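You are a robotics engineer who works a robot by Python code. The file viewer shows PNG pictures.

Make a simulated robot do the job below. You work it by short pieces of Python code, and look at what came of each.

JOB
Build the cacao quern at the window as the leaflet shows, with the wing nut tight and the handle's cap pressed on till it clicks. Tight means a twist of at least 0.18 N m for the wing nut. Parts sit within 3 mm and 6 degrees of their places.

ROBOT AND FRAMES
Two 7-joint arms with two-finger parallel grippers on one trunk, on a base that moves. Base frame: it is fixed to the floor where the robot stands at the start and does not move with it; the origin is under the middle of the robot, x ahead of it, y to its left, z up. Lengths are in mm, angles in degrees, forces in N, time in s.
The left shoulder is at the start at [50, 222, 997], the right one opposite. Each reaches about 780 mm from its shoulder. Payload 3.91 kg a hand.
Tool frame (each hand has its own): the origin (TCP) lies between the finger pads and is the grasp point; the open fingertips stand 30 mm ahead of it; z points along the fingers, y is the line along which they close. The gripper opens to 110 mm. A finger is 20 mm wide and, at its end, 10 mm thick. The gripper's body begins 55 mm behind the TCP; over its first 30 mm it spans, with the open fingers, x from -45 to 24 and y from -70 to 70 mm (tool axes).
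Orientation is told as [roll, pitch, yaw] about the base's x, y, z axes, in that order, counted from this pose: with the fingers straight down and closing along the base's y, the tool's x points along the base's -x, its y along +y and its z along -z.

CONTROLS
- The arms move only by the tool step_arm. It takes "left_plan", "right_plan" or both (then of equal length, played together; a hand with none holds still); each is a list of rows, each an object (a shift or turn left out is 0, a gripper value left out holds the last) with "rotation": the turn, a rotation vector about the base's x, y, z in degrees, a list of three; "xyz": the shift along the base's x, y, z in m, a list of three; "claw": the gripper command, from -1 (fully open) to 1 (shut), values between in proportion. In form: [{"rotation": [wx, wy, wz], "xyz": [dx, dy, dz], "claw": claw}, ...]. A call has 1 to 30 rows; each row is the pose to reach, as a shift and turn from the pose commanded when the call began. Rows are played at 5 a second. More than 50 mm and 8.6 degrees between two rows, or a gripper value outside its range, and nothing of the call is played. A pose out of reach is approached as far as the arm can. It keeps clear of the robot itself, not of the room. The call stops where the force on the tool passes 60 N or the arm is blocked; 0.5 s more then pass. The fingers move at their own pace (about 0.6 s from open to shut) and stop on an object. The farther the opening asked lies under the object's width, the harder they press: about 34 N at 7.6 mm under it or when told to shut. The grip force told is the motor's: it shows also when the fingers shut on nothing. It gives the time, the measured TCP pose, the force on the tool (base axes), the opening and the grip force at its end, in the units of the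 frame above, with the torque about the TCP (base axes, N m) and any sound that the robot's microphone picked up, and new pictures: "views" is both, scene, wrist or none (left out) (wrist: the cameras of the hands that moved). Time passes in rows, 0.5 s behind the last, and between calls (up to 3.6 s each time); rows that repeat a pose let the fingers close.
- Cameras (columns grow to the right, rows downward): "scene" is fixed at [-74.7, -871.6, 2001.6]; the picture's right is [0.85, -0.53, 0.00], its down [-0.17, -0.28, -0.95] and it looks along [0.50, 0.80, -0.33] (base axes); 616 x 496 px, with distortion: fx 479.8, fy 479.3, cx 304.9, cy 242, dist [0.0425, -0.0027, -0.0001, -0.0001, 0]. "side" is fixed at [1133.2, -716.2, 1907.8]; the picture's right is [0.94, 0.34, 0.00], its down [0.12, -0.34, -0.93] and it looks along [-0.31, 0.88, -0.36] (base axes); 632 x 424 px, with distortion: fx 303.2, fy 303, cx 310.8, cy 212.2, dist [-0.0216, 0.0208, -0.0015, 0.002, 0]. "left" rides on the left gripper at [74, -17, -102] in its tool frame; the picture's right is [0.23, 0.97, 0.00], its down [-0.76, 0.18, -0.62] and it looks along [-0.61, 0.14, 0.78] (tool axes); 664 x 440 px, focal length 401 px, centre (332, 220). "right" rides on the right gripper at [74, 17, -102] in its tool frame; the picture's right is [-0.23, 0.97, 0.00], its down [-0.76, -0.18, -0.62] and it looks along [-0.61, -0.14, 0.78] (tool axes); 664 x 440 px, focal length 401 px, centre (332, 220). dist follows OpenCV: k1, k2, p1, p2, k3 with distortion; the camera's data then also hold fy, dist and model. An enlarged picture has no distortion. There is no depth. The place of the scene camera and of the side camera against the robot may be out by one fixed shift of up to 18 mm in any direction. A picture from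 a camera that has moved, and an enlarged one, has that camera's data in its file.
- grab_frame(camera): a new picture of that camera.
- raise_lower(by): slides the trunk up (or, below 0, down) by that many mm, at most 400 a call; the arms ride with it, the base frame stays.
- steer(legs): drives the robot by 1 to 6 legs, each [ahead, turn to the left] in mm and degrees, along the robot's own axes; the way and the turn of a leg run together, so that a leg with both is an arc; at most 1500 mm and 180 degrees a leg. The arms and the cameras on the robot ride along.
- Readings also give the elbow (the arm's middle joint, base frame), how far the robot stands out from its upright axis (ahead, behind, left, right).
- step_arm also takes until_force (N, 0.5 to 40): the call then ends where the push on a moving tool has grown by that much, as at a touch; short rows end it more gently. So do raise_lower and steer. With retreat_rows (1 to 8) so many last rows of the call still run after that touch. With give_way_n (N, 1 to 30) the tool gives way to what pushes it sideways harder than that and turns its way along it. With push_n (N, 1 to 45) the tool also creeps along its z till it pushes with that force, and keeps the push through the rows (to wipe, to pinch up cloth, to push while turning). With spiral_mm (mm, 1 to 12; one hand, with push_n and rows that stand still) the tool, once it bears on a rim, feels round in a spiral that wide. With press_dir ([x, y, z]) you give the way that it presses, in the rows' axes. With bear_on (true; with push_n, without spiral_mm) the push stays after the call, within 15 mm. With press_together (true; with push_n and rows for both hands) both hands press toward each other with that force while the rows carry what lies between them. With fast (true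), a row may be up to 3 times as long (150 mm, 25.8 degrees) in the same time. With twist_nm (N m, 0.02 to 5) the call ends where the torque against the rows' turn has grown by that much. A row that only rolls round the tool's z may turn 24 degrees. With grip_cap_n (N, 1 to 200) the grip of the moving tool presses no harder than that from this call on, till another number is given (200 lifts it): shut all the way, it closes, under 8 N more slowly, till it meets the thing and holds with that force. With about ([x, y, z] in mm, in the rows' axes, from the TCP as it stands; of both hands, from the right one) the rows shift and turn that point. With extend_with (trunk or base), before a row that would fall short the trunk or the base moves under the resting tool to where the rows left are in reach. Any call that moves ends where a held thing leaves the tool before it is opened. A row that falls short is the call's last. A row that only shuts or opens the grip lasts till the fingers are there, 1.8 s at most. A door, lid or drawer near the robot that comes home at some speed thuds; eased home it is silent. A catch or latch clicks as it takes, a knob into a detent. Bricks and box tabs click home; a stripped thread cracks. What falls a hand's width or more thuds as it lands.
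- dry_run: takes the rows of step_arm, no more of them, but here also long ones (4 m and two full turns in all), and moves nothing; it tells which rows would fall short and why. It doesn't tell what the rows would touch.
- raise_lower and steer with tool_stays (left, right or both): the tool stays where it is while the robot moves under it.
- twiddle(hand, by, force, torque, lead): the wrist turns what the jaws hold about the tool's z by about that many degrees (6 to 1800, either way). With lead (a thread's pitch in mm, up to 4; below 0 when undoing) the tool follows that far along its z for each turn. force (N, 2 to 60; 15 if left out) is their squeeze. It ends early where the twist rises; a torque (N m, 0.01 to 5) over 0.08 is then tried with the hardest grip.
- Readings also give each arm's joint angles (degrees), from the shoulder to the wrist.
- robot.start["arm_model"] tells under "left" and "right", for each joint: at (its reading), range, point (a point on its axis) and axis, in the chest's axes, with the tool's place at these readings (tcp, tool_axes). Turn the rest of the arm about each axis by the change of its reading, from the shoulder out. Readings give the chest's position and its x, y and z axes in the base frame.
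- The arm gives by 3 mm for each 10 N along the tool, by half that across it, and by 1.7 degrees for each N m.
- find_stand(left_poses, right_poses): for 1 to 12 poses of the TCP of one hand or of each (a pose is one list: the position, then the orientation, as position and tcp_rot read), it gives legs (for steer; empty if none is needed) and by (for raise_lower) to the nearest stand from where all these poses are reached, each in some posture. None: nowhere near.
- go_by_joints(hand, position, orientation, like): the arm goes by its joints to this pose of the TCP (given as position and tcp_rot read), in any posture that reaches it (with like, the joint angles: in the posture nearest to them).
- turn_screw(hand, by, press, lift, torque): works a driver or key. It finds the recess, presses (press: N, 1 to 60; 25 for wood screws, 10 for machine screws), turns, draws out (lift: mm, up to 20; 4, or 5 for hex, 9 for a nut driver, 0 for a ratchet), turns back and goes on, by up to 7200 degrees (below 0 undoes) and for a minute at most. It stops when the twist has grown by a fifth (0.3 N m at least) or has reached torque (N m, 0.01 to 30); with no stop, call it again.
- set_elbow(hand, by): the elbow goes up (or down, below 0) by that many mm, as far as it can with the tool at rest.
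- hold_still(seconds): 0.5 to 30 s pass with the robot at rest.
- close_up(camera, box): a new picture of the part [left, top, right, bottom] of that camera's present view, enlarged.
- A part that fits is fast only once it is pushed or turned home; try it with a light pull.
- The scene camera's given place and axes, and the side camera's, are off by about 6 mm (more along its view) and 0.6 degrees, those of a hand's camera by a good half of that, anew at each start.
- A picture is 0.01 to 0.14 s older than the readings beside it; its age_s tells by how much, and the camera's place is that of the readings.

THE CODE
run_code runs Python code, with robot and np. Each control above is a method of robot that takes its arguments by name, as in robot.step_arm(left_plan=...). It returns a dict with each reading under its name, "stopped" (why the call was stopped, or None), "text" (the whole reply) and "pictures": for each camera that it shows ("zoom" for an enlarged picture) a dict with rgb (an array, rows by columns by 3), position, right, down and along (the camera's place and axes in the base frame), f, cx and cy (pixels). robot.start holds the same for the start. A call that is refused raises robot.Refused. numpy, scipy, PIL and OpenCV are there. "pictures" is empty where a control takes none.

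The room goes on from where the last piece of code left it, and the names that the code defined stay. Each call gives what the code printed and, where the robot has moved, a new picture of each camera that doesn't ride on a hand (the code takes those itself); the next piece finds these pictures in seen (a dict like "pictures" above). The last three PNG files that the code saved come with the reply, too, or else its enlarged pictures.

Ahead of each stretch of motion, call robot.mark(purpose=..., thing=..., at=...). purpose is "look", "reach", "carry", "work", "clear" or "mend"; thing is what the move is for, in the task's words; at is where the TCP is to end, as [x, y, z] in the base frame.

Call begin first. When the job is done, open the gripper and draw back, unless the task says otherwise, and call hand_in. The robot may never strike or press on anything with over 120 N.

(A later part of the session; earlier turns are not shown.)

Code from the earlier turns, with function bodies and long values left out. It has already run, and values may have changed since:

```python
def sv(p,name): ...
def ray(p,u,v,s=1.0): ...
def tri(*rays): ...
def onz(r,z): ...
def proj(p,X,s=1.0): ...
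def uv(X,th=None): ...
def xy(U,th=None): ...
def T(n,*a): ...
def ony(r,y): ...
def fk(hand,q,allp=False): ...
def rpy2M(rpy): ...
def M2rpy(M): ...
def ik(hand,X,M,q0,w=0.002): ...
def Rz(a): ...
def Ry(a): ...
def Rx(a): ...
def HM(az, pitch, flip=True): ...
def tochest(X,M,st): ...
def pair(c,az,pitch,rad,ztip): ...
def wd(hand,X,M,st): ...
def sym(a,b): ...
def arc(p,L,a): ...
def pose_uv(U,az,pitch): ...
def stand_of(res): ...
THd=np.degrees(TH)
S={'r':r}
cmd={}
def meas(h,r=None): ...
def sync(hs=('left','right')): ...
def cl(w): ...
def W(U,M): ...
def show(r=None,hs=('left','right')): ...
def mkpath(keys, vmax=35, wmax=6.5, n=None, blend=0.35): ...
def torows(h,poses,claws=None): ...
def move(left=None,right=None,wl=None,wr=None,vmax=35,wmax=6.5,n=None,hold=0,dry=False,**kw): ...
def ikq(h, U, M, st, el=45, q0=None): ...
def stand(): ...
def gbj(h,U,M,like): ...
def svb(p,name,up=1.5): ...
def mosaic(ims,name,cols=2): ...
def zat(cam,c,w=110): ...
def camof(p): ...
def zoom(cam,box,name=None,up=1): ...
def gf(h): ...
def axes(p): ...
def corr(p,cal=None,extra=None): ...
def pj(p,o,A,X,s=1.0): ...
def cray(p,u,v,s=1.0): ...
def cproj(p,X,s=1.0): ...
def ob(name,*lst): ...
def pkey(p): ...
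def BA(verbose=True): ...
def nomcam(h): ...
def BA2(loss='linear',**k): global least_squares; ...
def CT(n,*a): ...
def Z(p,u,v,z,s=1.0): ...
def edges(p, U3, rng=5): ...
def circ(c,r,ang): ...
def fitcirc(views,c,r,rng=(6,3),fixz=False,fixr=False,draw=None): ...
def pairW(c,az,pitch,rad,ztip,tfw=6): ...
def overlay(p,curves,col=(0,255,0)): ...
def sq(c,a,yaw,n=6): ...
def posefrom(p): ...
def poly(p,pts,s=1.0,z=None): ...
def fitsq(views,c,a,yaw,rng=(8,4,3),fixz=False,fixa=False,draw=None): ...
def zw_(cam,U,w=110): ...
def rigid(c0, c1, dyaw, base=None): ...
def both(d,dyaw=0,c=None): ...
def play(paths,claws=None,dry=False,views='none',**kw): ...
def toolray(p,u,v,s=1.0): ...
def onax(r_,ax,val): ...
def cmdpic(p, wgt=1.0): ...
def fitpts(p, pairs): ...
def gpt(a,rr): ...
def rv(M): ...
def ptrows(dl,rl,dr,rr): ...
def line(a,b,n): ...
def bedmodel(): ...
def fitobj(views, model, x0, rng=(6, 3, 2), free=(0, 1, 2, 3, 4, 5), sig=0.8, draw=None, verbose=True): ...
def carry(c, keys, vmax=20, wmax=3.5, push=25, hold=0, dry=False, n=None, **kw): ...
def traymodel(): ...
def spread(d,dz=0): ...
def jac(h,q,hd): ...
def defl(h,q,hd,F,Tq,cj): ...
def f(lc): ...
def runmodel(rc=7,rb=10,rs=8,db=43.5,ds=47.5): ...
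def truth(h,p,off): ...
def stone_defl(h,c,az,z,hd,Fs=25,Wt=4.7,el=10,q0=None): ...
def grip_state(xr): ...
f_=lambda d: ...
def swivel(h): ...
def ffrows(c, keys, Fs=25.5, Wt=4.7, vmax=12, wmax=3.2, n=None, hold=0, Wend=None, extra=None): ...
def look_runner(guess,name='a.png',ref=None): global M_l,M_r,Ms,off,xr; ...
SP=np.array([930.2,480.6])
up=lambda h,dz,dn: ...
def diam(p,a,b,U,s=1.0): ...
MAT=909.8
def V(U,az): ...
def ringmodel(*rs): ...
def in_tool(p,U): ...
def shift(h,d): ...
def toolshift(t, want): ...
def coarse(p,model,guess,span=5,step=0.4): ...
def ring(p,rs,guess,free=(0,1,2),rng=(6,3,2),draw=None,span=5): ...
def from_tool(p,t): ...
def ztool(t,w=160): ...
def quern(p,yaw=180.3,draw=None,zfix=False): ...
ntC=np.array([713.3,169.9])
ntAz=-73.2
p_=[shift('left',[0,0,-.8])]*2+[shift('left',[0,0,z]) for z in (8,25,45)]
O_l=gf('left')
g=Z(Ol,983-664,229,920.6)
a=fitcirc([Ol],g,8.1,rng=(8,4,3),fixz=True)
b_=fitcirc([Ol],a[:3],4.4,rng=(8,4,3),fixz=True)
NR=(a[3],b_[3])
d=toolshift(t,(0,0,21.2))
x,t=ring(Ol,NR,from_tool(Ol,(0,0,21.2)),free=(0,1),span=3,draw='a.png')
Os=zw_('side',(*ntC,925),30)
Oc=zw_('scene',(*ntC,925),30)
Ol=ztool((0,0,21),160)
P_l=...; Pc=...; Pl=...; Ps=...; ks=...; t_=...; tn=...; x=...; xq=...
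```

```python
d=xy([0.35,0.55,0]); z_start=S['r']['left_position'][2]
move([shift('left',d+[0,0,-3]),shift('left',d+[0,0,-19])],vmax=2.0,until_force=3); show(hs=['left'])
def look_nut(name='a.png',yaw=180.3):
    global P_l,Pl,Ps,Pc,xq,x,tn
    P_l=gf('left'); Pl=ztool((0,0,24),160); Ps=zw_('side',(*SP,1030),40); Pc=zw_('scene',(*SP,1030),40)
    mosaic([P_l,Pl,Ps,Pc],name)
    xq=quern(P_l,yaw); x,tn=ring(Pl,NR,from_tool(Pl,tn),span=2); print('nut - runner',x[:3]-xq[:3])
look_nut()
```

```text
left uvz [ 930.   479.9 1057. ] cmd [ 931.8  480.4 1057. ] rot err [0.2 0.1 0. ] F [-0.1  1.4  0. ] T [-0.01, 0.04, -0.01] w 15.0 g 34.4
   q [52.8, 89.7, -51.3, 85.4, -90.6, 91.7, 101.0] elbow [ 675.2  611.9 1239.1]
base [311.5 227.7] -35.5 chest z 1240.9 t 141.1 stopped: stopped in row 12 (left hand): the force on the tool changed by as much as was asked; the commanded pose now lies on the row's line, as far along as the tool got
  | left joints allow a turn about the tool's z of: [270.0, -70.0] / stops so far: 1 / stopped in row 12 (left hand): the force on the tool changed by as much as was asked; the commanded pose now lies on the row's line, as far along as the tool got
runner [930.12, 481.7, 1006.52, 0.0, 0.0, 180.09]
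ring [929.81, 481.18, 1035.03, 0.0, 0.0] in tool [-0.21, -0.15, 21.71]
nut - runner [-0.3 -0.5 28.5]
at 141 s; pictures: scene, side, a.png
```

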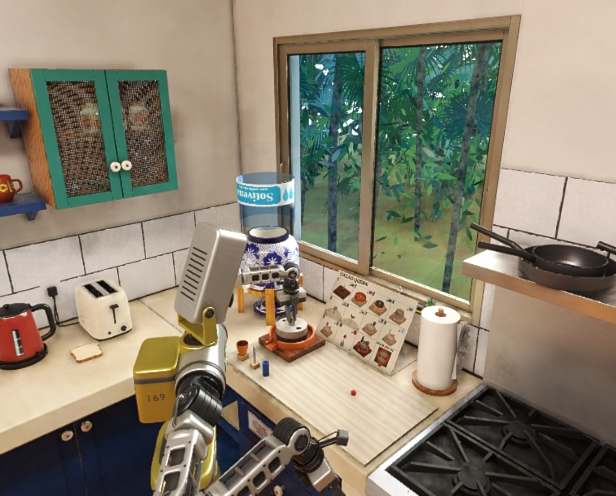

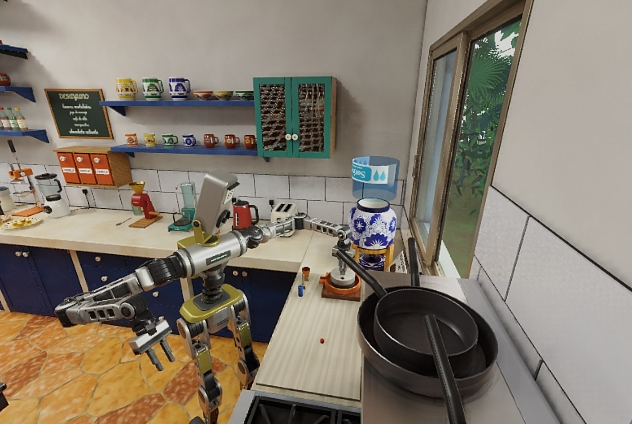

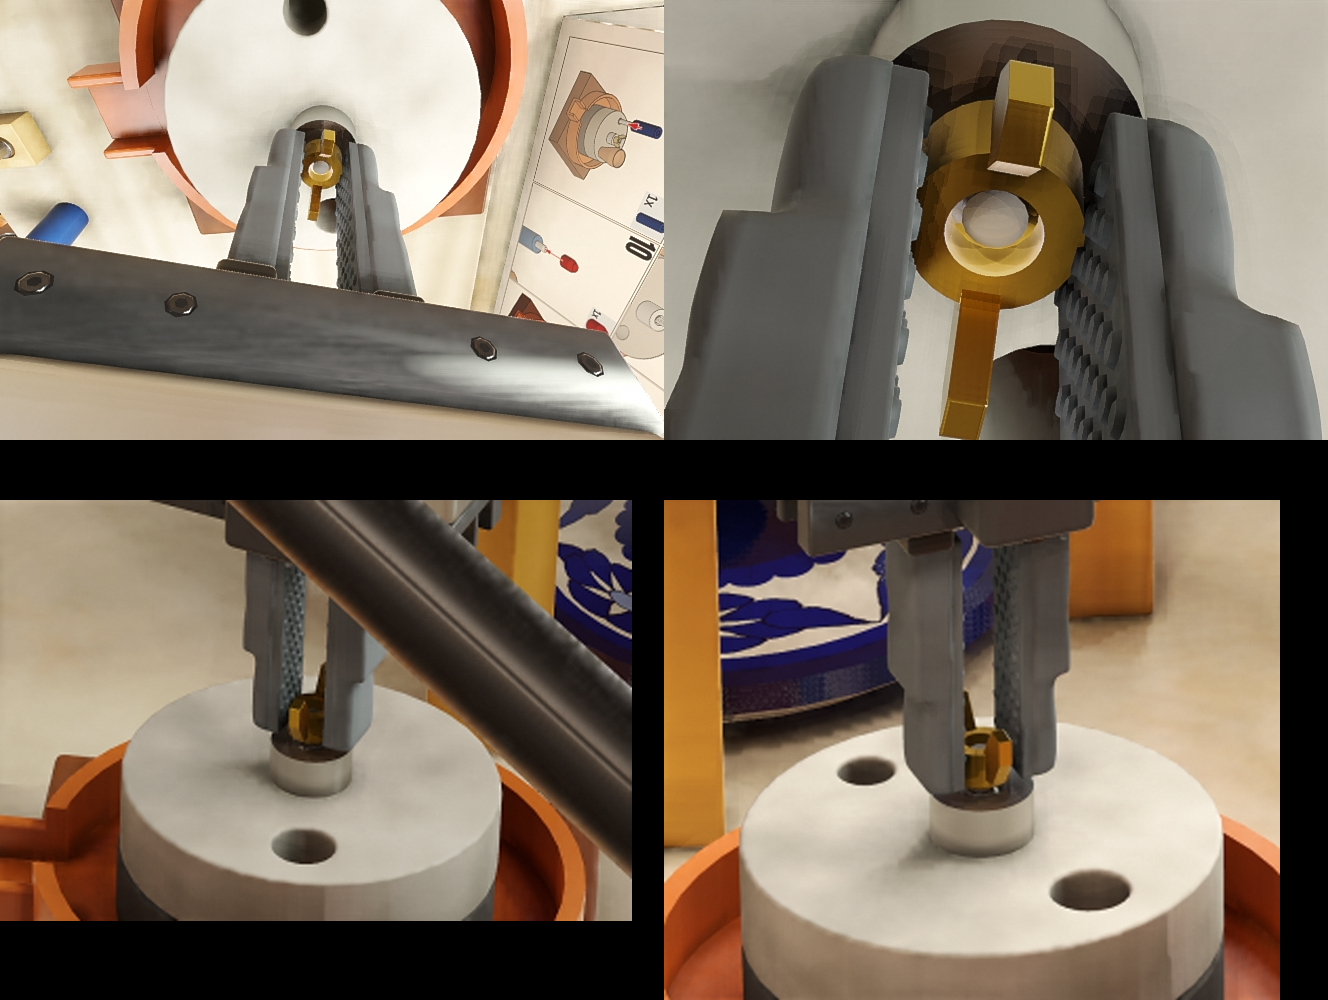

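```python
def rollrows(total,step=20,claw_=None):
    n=max(2,int(np.ceil(abs(total)/step+0.9))); w=np.ones(n); w[0]=w[-1]=0.55; s=np.cumsum(w)/w.sum()*total
    rows=[{'xyz':[0,0,0],'rotation':[0,0,float(-a)]} for a in s]
    if claw_ is not None:
        for q in rows: q['claw']=claw_
    return rows
def azof(M):
    x=(Rz(-THd)@M)[:,0]; return np.degrees(np.arctan2(x[1],x[0]))
robot.mark(purpose='work',thing='wing nut',at=[float(v) for v in xy([*SP,1053])])
az_a=azof(meas('left')[1])
r=robot.step_arm(left_plan=rollrows(250),push_n=4,twist_nm=0.25); S['r']=r; sync(['left']); show(hs=['left'])
print(az_a,azof(meas('left')[1]))
look_nut()
```

```text
left uvz [ 930.1  480.4 1055.4] cmd [ 930.1  480.4 1055.4] rot err [0. 0. 0.] F [0.3 0.1 3.2] T [0.0, 0.1, 0.04] w 15.0 g 34.1
   q [46.9, 89.8, -45.7, 85.2, -90.1, 91.1, -149.3] elbow [ 672.5  608.7 1239. ]
base [311.5 227.7] -35.5 chest z 1240.9 t 144.3 stopped: None
  | left joints allow a turn about the tool's z of: [20.0, -320.0] / stops so far: 1
70.0 180.0
runner [931.35, 480.37, 1005.9, 0.0, 0.0, 179.43]
ring [930.89, 479.92, 1033.09, 0.0, 0.0] in tool [-0.32, -0.1, 21.94]
nut - runner [-0.5 -0.5 27.2]
at 144 s; pictures: scene, side, a.png
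```

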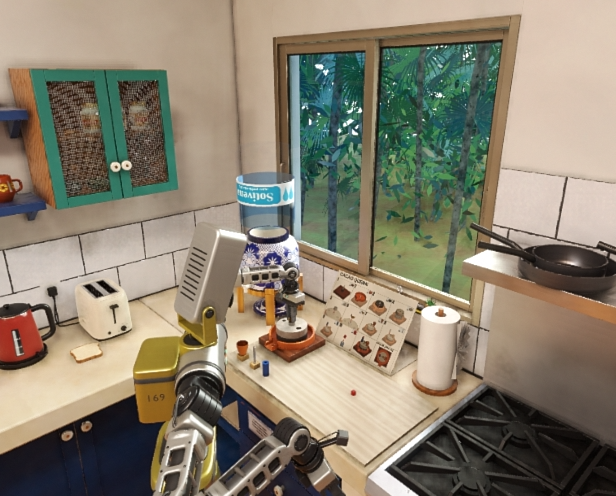

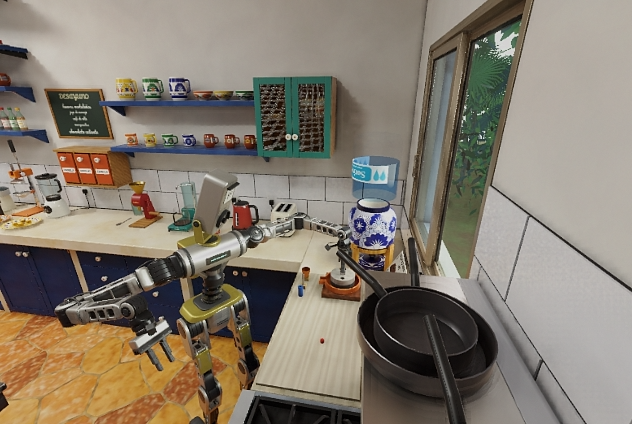

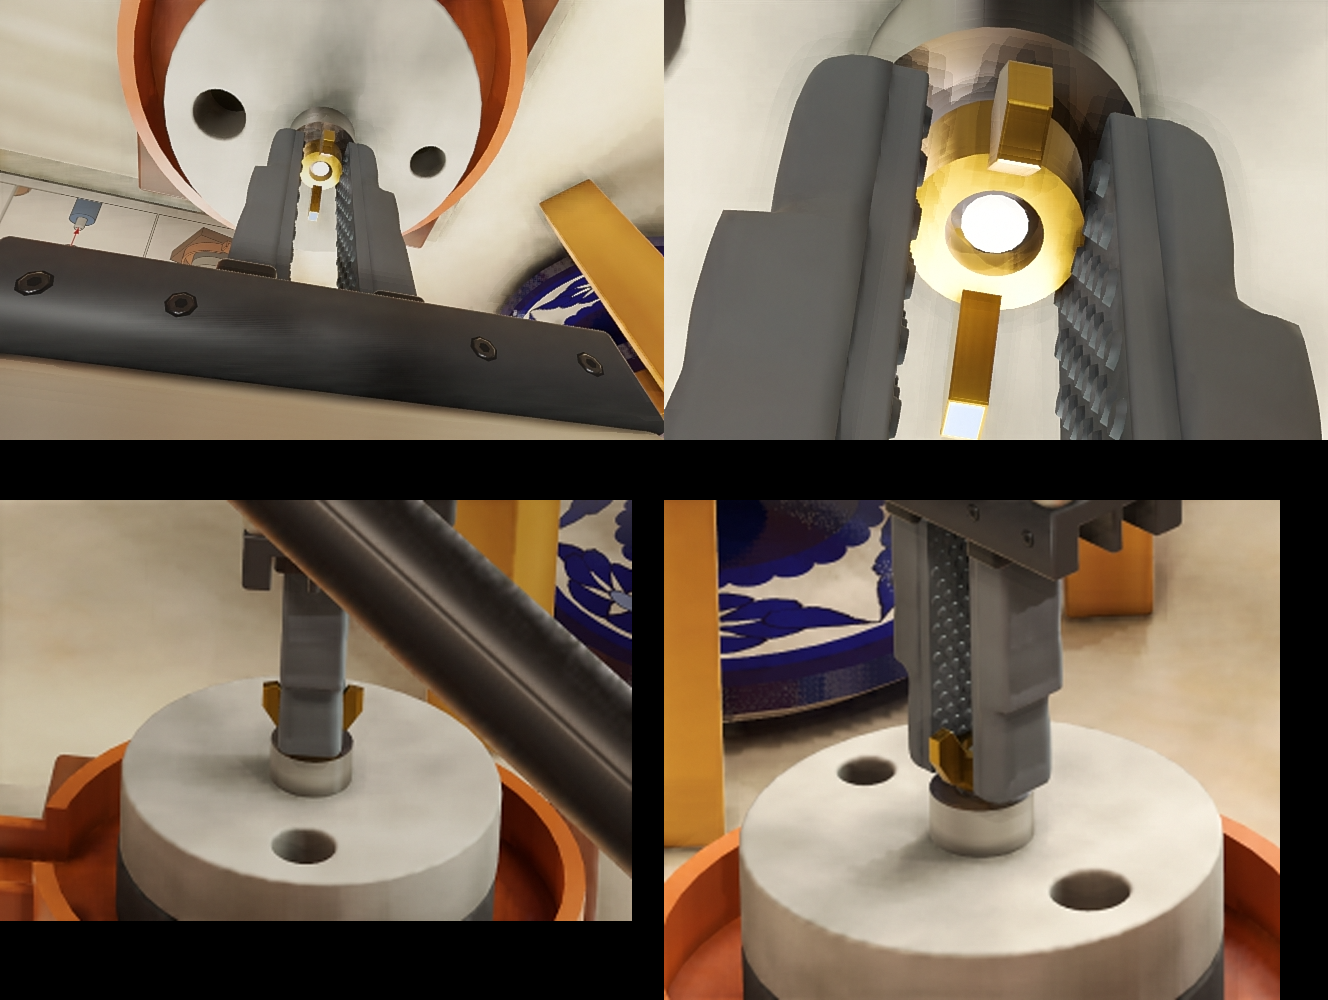

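```python
def regrip(back=180,dz=0.8,dxy=(0,0)):
    sh=[dxy[0]/1000,dxy[1]/1000,dz/1000]
    rows=[{'xyz':[0,0,0],'rotation':[0,0,0],'claw':cl(46)}]
    rr=rollrows(-back,22)
    for q in rr: q['xyz']=sh
    rows+=rr+[{**rr[-1],'claw':1.0}]
    r=robot.step_arm(left_plan=rows); S['r']=r; sync(['left']); return r
def stroke(by=180,tw=0.25,step=20):
    r=robot.step_arm(left_plan=rollrows(by,step),push_n=4,twist_nm=tw); S['r']=r; sync(['left']); return r
regrip(); show(hs=['left']); look_nut('b.png')
if 13<S['r']['left_width']<17:
    stroke(); show(hs=['left']); print(azof(meas('left')[1])); look_nut()
```

```text
left uvz [ 930.8  480.1 1055.1] cmd [ 930.8  480.1 1055.1] rot err [0. 0. 0.] F [-0.2 -0.9 -5.3] T [-0.06, -0.09, 0.03] w 15.0 g 33.9
   q [43.4, 89.8, -42.3, 85.2, -90.0, 91.0, 31.0] elbow [ 672.5  608.7 1239. ]
base [311.4 227.7] -35.5 chest z 1240.8 t 148.2 stopped: None
  | left joints allow a turn about the tool's z of: [200.0, -140.0] / stops so far: 1
runner [929.62, 482.71, 1006.92, 0.0, 0.0, 180.09]
ring [929.39, 482.02, 1034.56, 0.0, 0.0] in tool [-0.62, -0.1, 20.36]
nut - runner [-0.2 -0.7 27.6]
left uvz [ 930.4  481.1 1054.6] cmd [ 930.4  481.1 1054.6] rot err [0. 0. 0.] F [-4.2  0.3  1.7] T [-0.05, 0.02, 0.01] w 15.0 g 33.9
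   q [40.3, 89.7, -39.4, 85.1, -90.1, 90.9, -149.1] elbow [ 674.1  610.6 1237.5]
base [311.4 227.7] -35.5 chest z 1239.5 t 150.6 stopped: None
  | left joints allow a turn about the tool's z of: [20.0, -320.0] / stops so far: 1
-179.8
runner [930.89, 481.14, 1007.61, 0.0, 0.0, 179.57]
ring [930.47, 480.69, 1034.2, 0.0, 0.0] in tool [-0.81, -0.11, 20.71]
nut - runner [-0.4 -0.4 26.6]
at 151 s; pictures: scene, side, b.png, a.png
```

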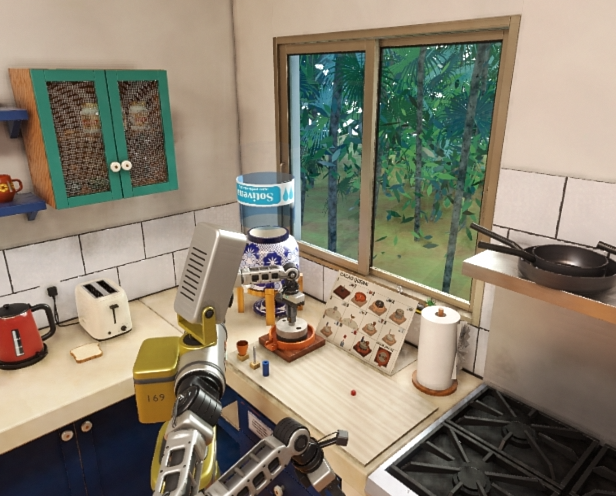

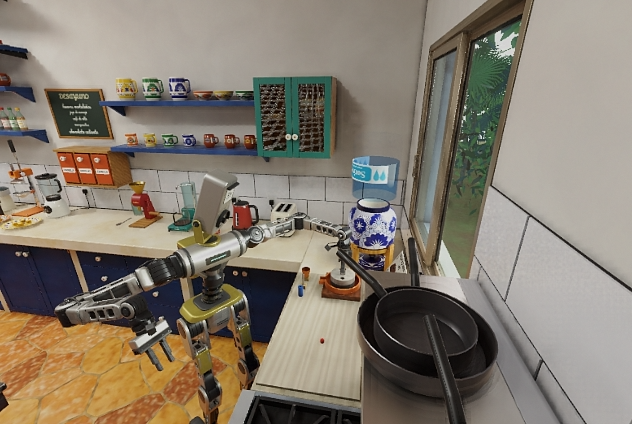

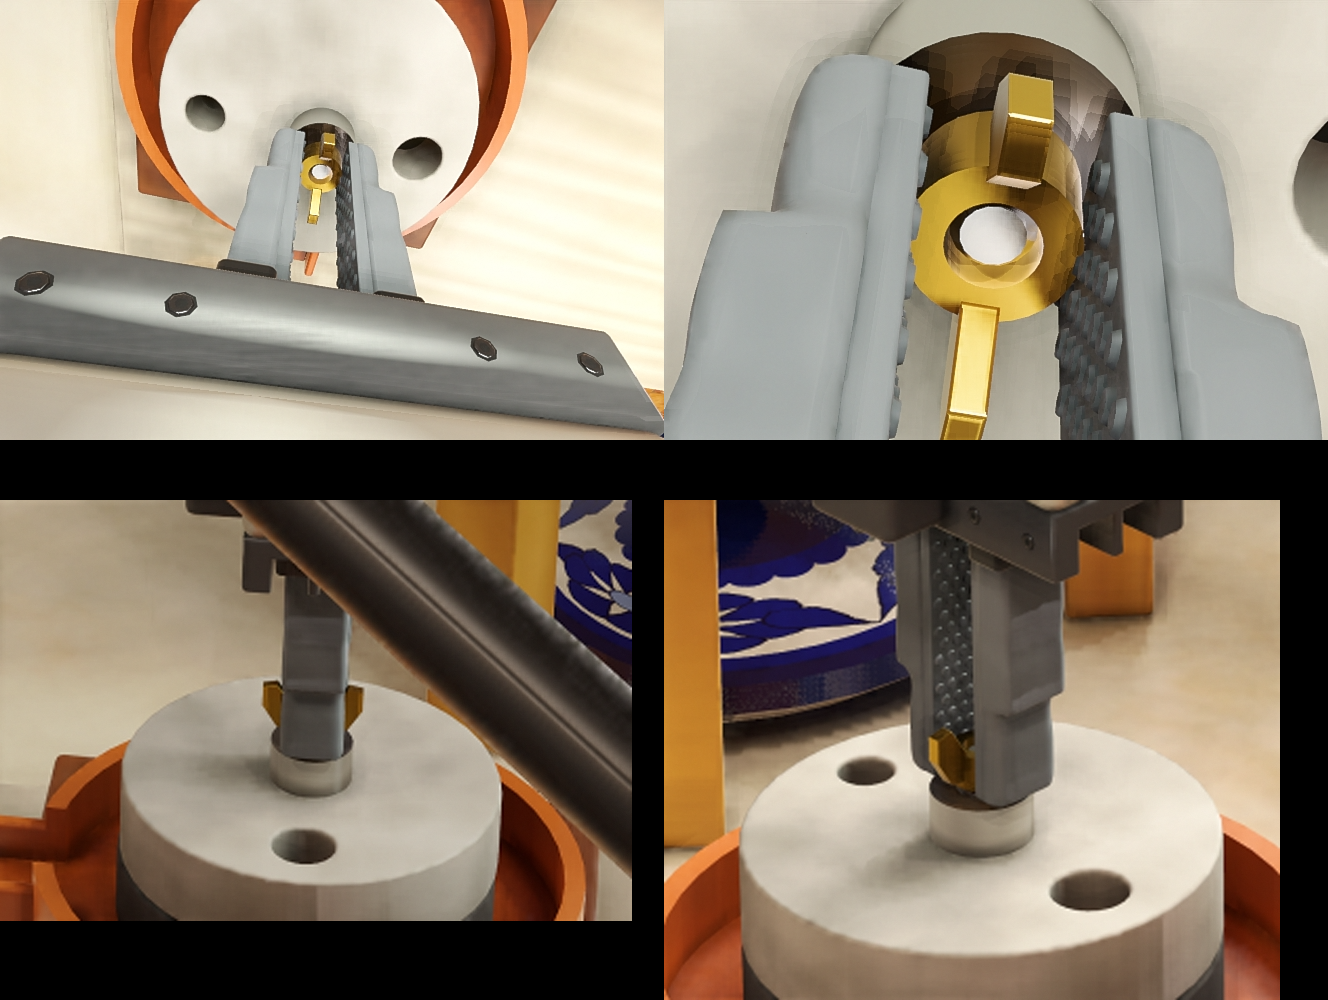

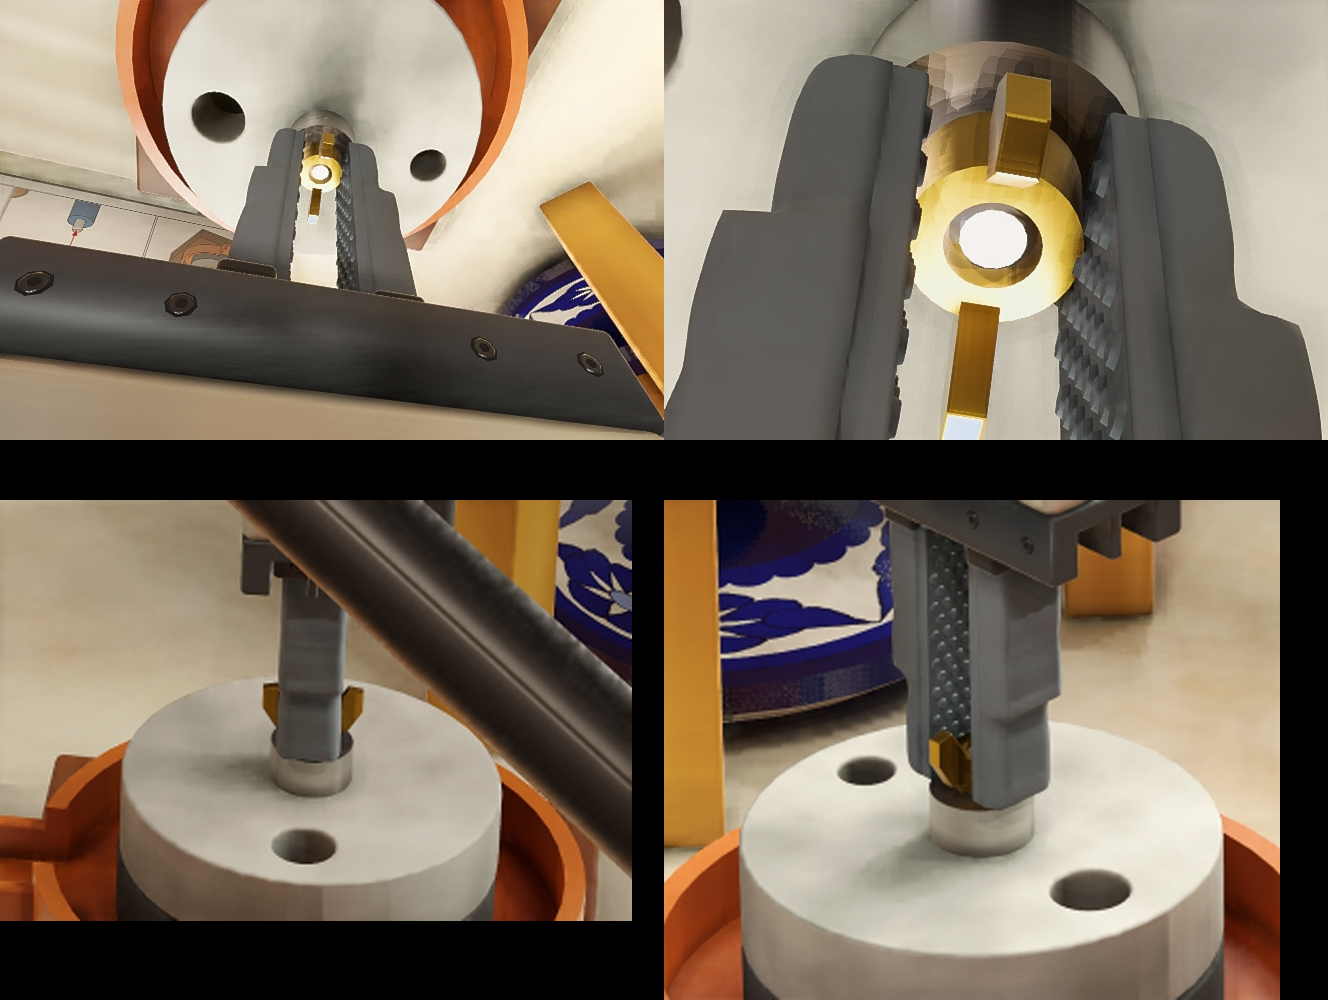

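```python
for i in range(3):
    dz=0.8+(22.0-tn[2])
    regrip(dz=float(np.clip(dz,0,2.5)),dxy=xy([-0.5,0,0])[:2] if i==0 else (0,0)); r=S['r']
    print('regrip w',r['left_width'],'F',uv(r['left_ft_force']),'az',azof(meas('left')[1]),r['stopped'])
    if not 13<r['left_width']<17 or r['stopped']: break
    stroke(); show(hs=['left']); print('az',azof(meas('left')[1])); look_nut()
    if S['r']['stopped'] or abs(S['r']['left_wrist_torque'][2])>0.1: break
```

```text
Traceback (most recent call last):
  File "code80", line 3, in <module>
    regrip(dz=float(np.clip(dz,0,2.5)),dxy=xy([-0.5,0,0])[:2] if i==0 else (0,0)); r=S['r']
    ~~~~~~^^^^^^^^^^^^^^^^^^^^^^^^^^^^^^^^^^^^^^^^^^^^^^^^^^^^^^^^^^^^^^^^^^^^^^^
  File "code79", line 7, in regrip
    r=robot.step_arm(left_plan=rows); S['r']=r; sync(['left']); return r
Refused: row 2 steps farther than a row can; nothing moved
at 151 s; pictures: scene, side
```

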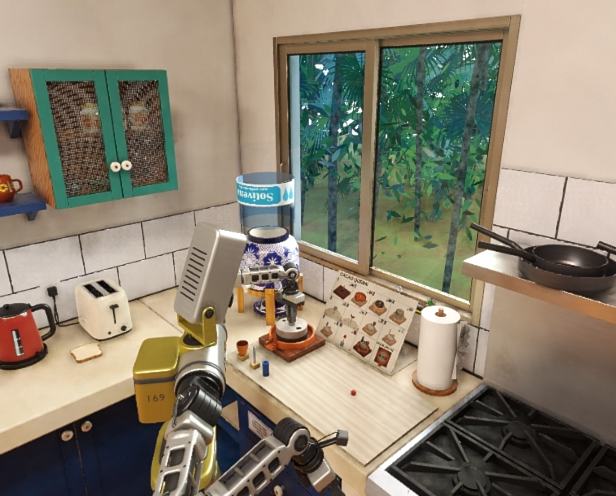

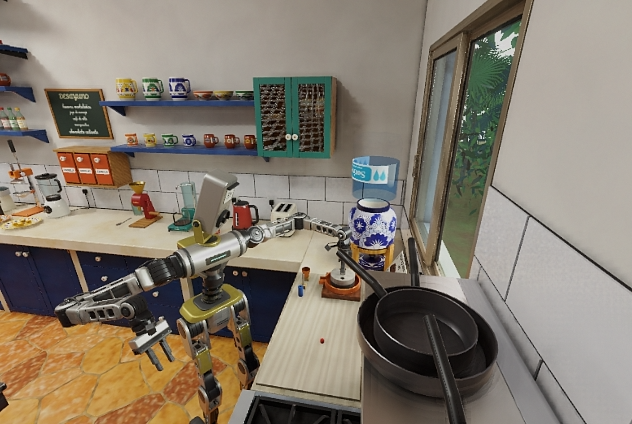

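```python
def regrip(back=180,dz=0.8,dxy=(0,0)):
    sh=np.array([dxy[0],dxy[1],dz])/1000
    rows=[{'xyz':[0,0,0],'rotation':[0,0,0],'claw':cl(46)}]
    rr=rollrows(-back,22)
    for i,q in enumerate(rr): q['xyz']=[float(v) for v in sh*min(1,(i+1)/5)]
    rows+=rr+[{**rr[-1],'claw':1.0}]
    r=robot.step_arm(left_plan=rows); S['r']=r; sync(['left']); return r
for i in range(3):
    dz=0.8+(22.0-tn[2])
    regrip(dz=float(np.clip(dz,0,2.5)),dxy=xy([-0.5,0,0])[:2] if i==0 else (0,0)); r=S['r']
    print('regrip w',r['left_width'],'F',uv(r['left_ft_force']),'az',azof(meas('left')[1]),r['stopped'])
    if not 13<r['left_width']<17 or r['stopped']: break
    stroke(); show(hs=['left']); print('az',azof(meas('left')[1])); look_nut()
    if S['r']['stopped'] or abs(S['r']['left_wrist_torque'][2])>0.1: break
```

```text
regrip w 15.0 F [-0.6 -0.5 -0.7] az 0.20000000000001475 None
left uvz [ 931.2  479.6 1055.2] cmd [ 931.2  479.6 1055.2] rot err [0. 0. 0.] F [-0.7  0.8  3.9] T [0.03, 0.06, 0.03] w 15.0 g 34.3
   q [35.3, 90.0, -34.6, 85.5, -90.2, 90.5, -149.1] elbow [ 674.3  613.2 1239.1]
base [311.4 227.7] -35.5 chest z 1241.2 t 157.0 stopped: None
  | left joints allow a turn about the tool's z of: [20.0, -320.0] / stops so far: 1
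az 180.0
runner [930.29, 480.1, 1006.41, 0.0, 0.0, 179.62]
ring [930.08, 479.66, 1032.24, 0.0, 0.0] in tool [-0.01, -0.1, 21.36]
nut - runner [-0.2 -0.4 25.8]
regrip w 15.0 F [-0.8 -0.1  0.5] az 0.3000000000000069 None
left uvz [ 930.7  480.3 1052.8] cmd [ 930.7  480.3 1052.8] rot err [0. 0. 0.] F [0.5 0.1 3.6] T [0.01, 0.08, 0.03] w 15.0 g 33.8
   q [31.7, 89.7, -30.9, 85.3, -90.4, 90.8, -149.1] elbow [ 671.2  609.9 1239.3]
base [311.5 227.7] -35.5 chest z 1241.2 t 163.5 stopped: None
  | left joints allow a turn about the tool's z of: [20.0, -320.0] / stops so far: 1
az -180.0
runner [930.31, 479.56, 1006.93, 0.0, 0.0, 180.02]
ring [929.9, 479.09, 1032.23, 0.0, 0.0] in tool [-0.03, -0.1, 20.95]
nut - runner [-0.4 -0.5 25.3]
regrip w 15.0 F [ 0.1 -1.3  0.2] az 0.20000000000001314 None
left uvz [ 930.7  480.  1052.6] cmd [ 930.7  480.  1052.6] rot err [0. 0. 0.] F [-0.9 -1.3  4.3] T [0.01, 0.01, 0.04] w 15.0 g 34.3
   q [29.1, 89.4, -28.2, 85.0, -90.4, 91.1, -149.4] elbow [ 673.9  608.8 1239.4]
base [311.5 227.7] -35.5 chest z 1241.2 t 169.5 stopped: None
  | left joints allow a turn about the tool's z of: [20.0, -320.0] / stops so far: 1
az 179.9
runner [928.82, 481.07, 1006.91, 0.0, 0.0, 179.4]
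ring [928.38, 480.63, 1031.69, 0.0, 0.0] in tool [-0.53, -0.13, 20.83]
nut - runner [-0.4 -0.4 24.8]
at 170 s; pictures: scene, side, a.png
```

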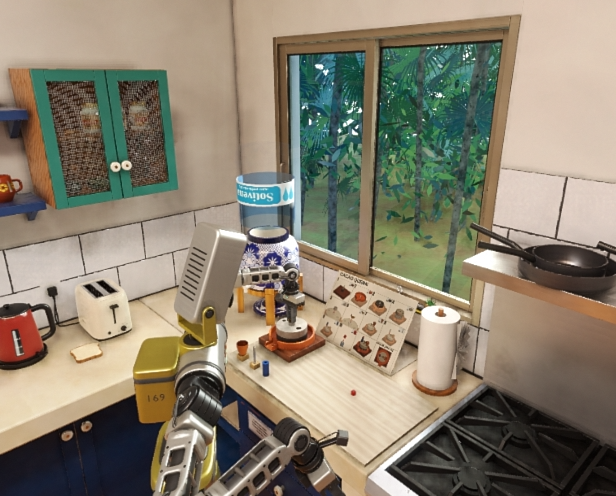

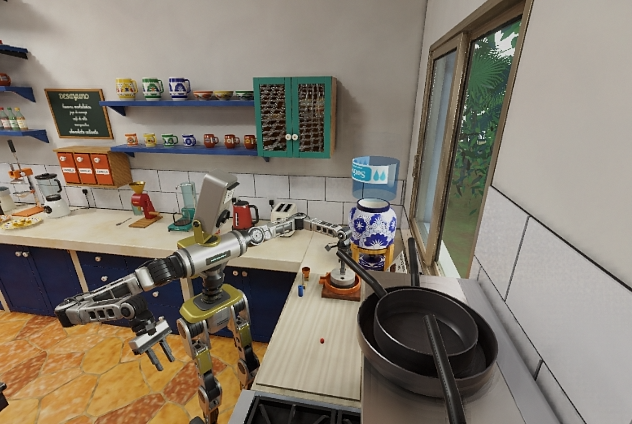

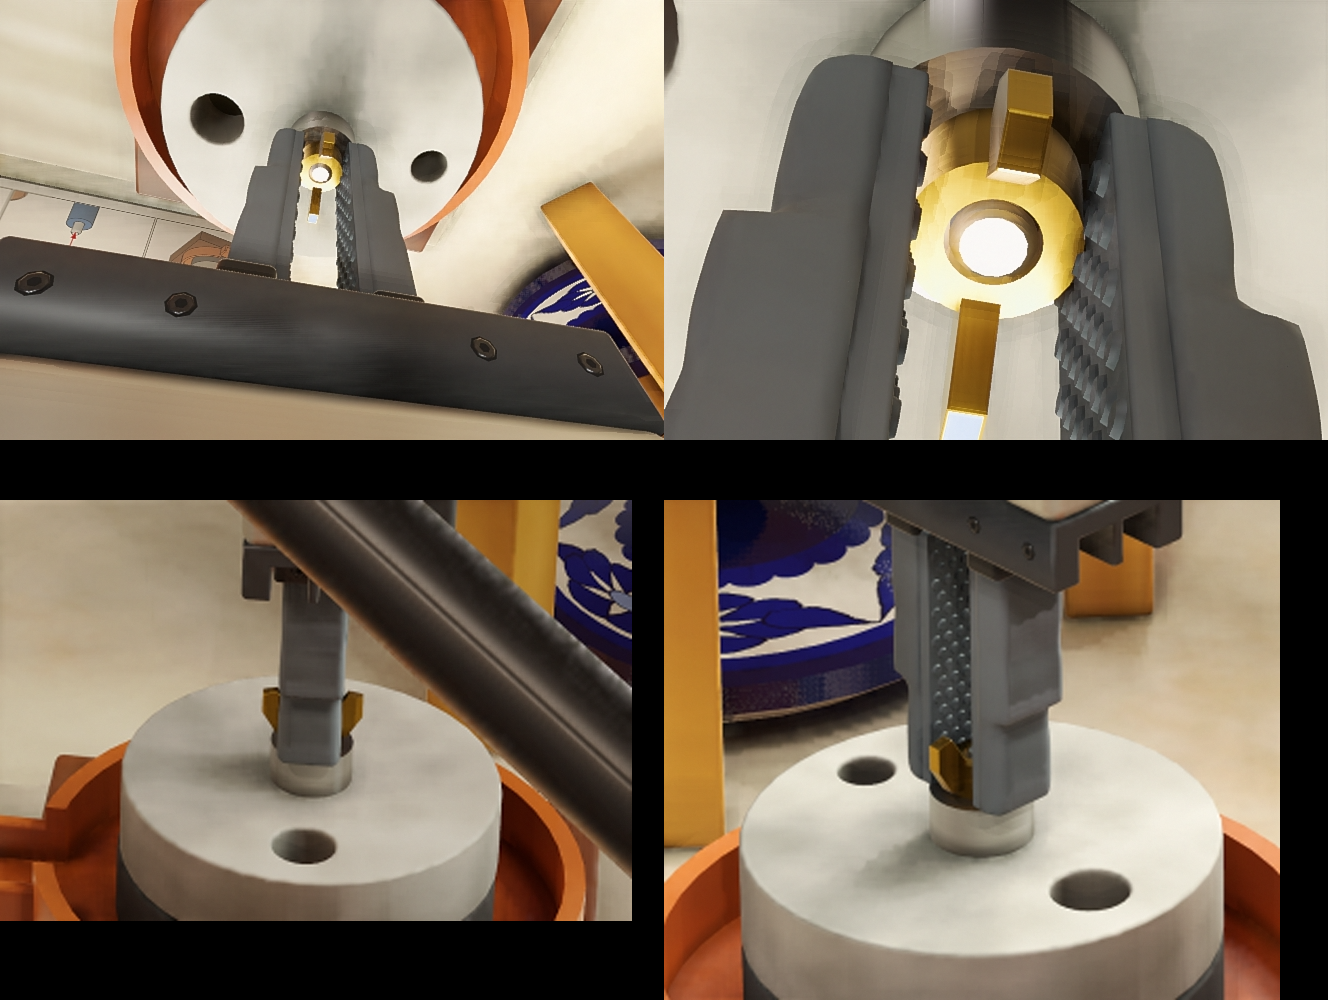

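```python
regrip(dz=float(np.clip(0.8+22.0-tn[2],0,2.5))); r=S['r']
print('regrip w',r['left_width'],'F',uv(r['left_ft_force']),'T',r['left_wrist_torque'],'az',azof(meas('left')[1]),r['stopped'])
stroke(180,0.12,8); show(hs=['left']); print('az',azof(meas('left')[1])); look_nut()
```

```text
regrip w 15.0 F [-0.4 -1.1  0.9] T [0.03, 0.01, -0.01] az 0.40000000000000235 None
left uvz [ 931.1  480.8 1050.4] cmd [ 931.1  480.8 1050.4] rot err [0. 0. 0.] F [ 0.7 -0.  -0.1] T [-0.01, -0.04, 0.01] w 15.0 g 34.2
   q [27.2, 89.8, -26.7, 85.4, -90.1, 90.4, -59.4] elbow [ 671.5  610.4 1237.9]
base [311.5 227.7] -35.5 chest z 1241.1 t 176.3 stopped: stopped in row 14 (left hand): the torque grew by the amount asked; the commanded pose is now the measured one
  | left joints allow a turn about the tool's z of: [110.0, -230.0] / stops so far: 1 / stopped in row 14 (left hand): the torque grew by the amount asked; the commanded pose is now the measured one
az -90.20000000000002
runner [930.7, 482.04, 1006.0, 0.0, 0.0, 180.06]
ring [930.23, 481.46, 1030.64, 0.0, 0.0] in tool [-0.04, -0.13, 20.43]
nut - runner [-0.5 -0.6 24.6]
at 176 s; pictures: scene, side, a.png
```

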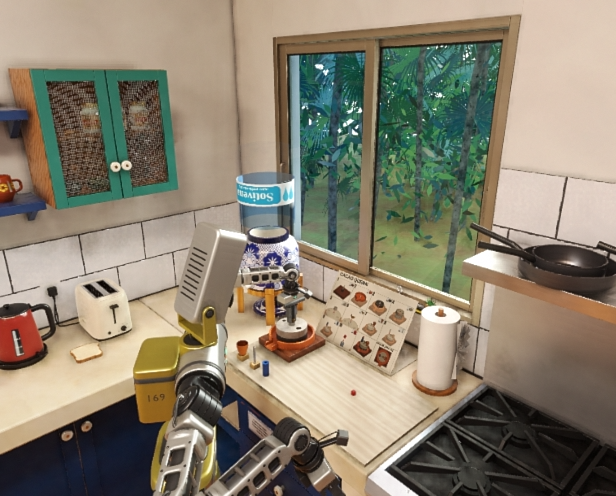

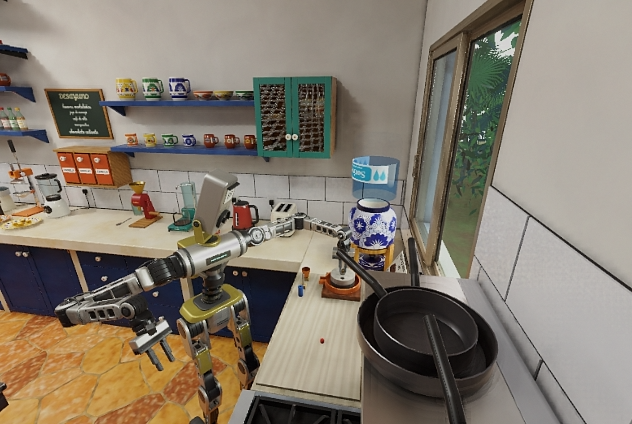

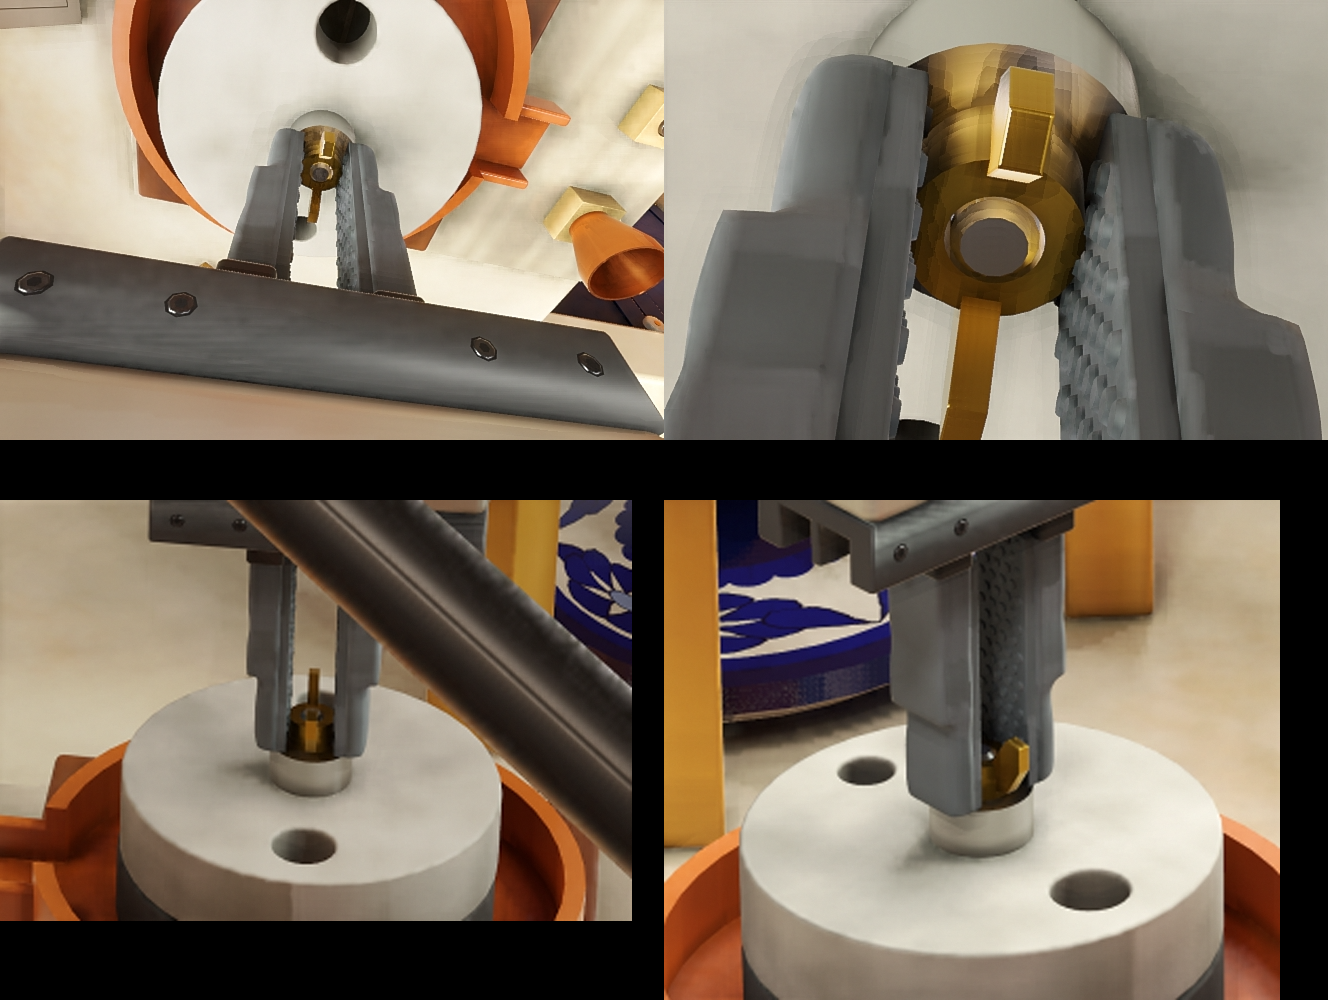

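```python
az_a=azof(meas('left')[1])
rows=[{'xyz':[0,0,0],'rotation':[0,0,-2.0*(i+1)]} for i in range(30)]
r=robot.step_arm(left_plan=rows,twist_nm=0.28); S['r']=r; sync(['left']); show(hs=['left']); print(az_a,azof(meas('left')[1]))
look_nut()
```

```text
left uvz [ 931.1  480.7 1050.3] cmd [ 931.1  480.7 1050.3] rot err [0. 0. 0.] F [-0.1  0.2  0. ] T [0.01, 0.02, -0.22] w 15.0 g 34.0
   q [27.0, 89.8, -26.4, 85.4, -90.3, 90.5, -101.3] elbow [ 672.4  610.7 1239. ]
base [311.5 227.7] -35.5 chest z 1241.2 t 184.4 stopped: stopped in row 23 (left hand): the torque grew by the amount asked; the commanded pose is now the measured one
  | left joints allow a turn about the tool's z of: [70.0, -270.0] / stops so far: 1 / stopped in row 23 (left hand): the torque grew by the amount asked; the commanded pose is now the measured one
-90.20000000000002 -132.0
runner [930.51, 480.28, 1006.42, 0.0, 0.0, 180.33]
ring [930.09, 479.93, 1030.98, 0.0, 0.0] in tool [-0.05, -0.12, 20.47]
nut - runner [-0.4 -0.4 24.6]
at 184 s; pictures: scene, side, a.png
```

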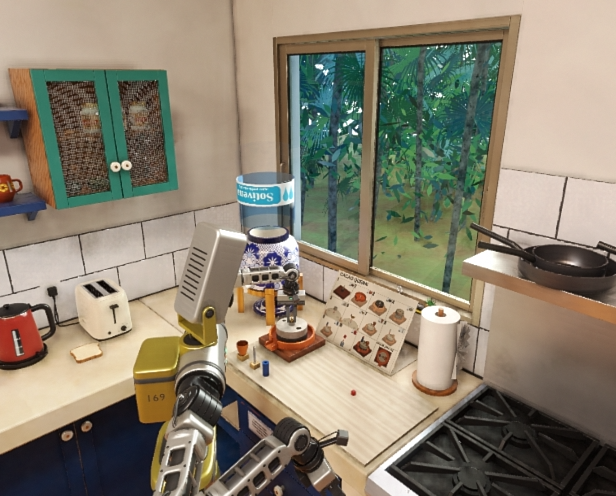

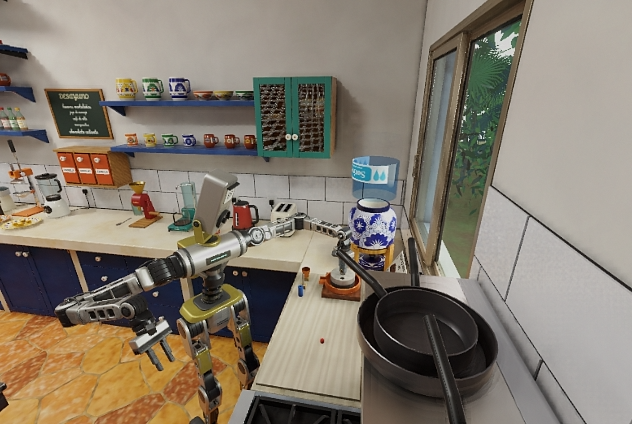

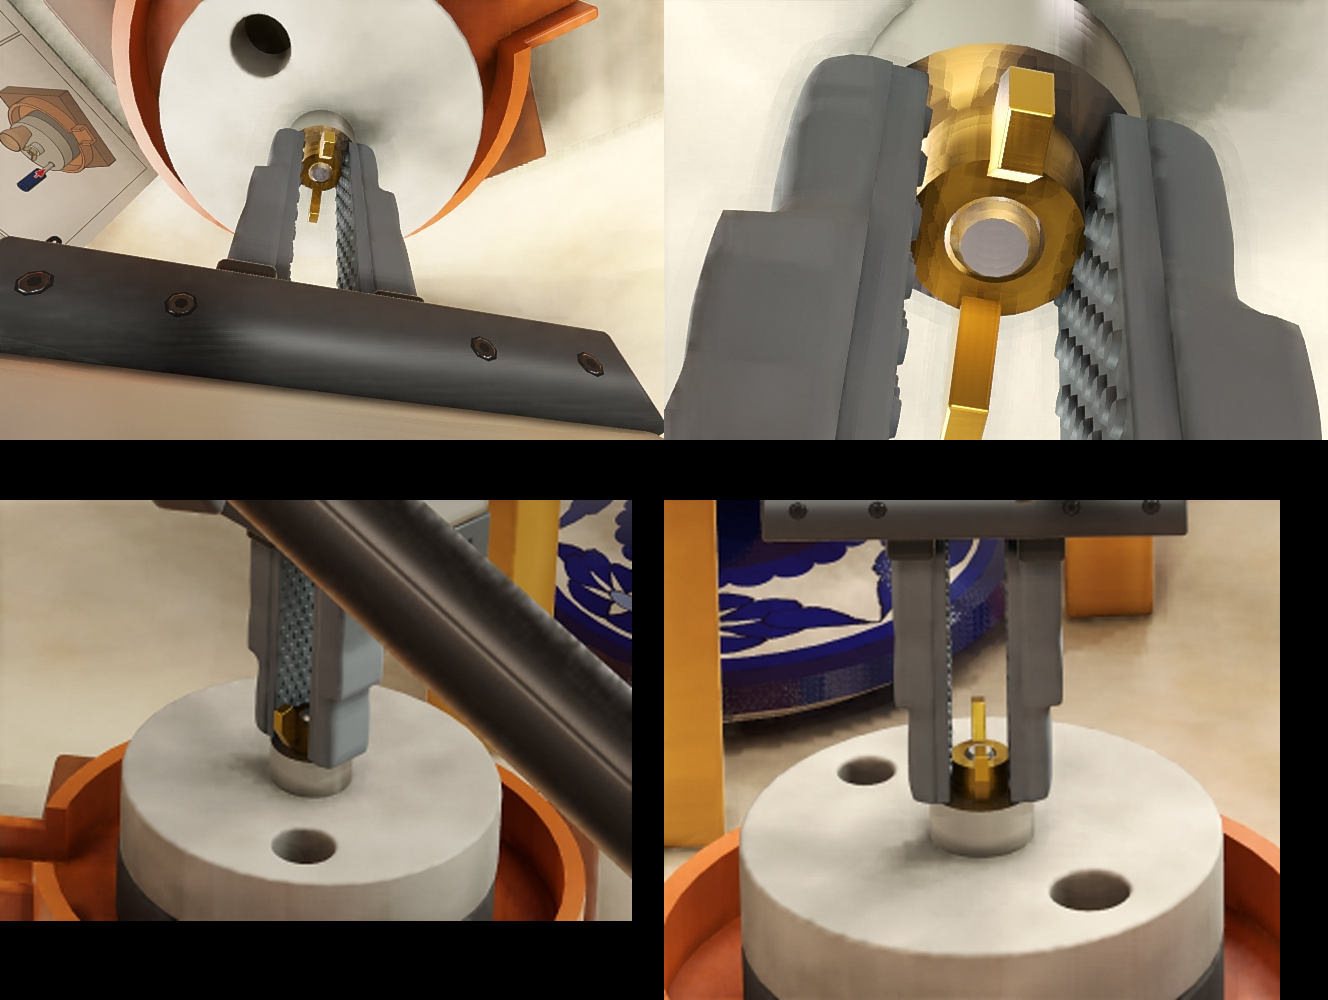

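```python
rows=[{'xyz':[0,0,0],'rotation':[0,0,-a]} for a in (2.,4.,6.,8.,8.,8.)]
r=robot.step_arm(left_plan=rows); S['r']=r; sync(['left']); show(hs=['left']); print(azof(meas('left')[1]))
look_nut()
```

```text
left uvz [ 931.2  480.8 1050.3] cmd [ 931.2  480.8 1050.3] rot err [0. 0. 0.] F [-0.4 -0.4  0.1] T [-0.02, -0.01, 0.29] w 15.0 g 33.8
   q [26.9, 89.7, -26.4, 85.3, -90.3, 90.5, -108.2] elbow [ 672.4  610.7 1239. ]
base [311.5 227.7] -35.5 chest z 1241.2 t 185.7 stopped: None
  | left joints allow a turn about the tool's z of: [60.0, -280.0] / stops so far: 1
-138.9
runner [931.52, 481.19, 1006.01, 0.0, 0.0, 180.54]
ring [931.07, 480.76, 1030.59, 0.0, 0.0] in tool [-0.04, -0.13, 20.46]
nut - runner [-0.5 -0.4 24.6]
at 186 s; pictures: scene, side, a.png
```

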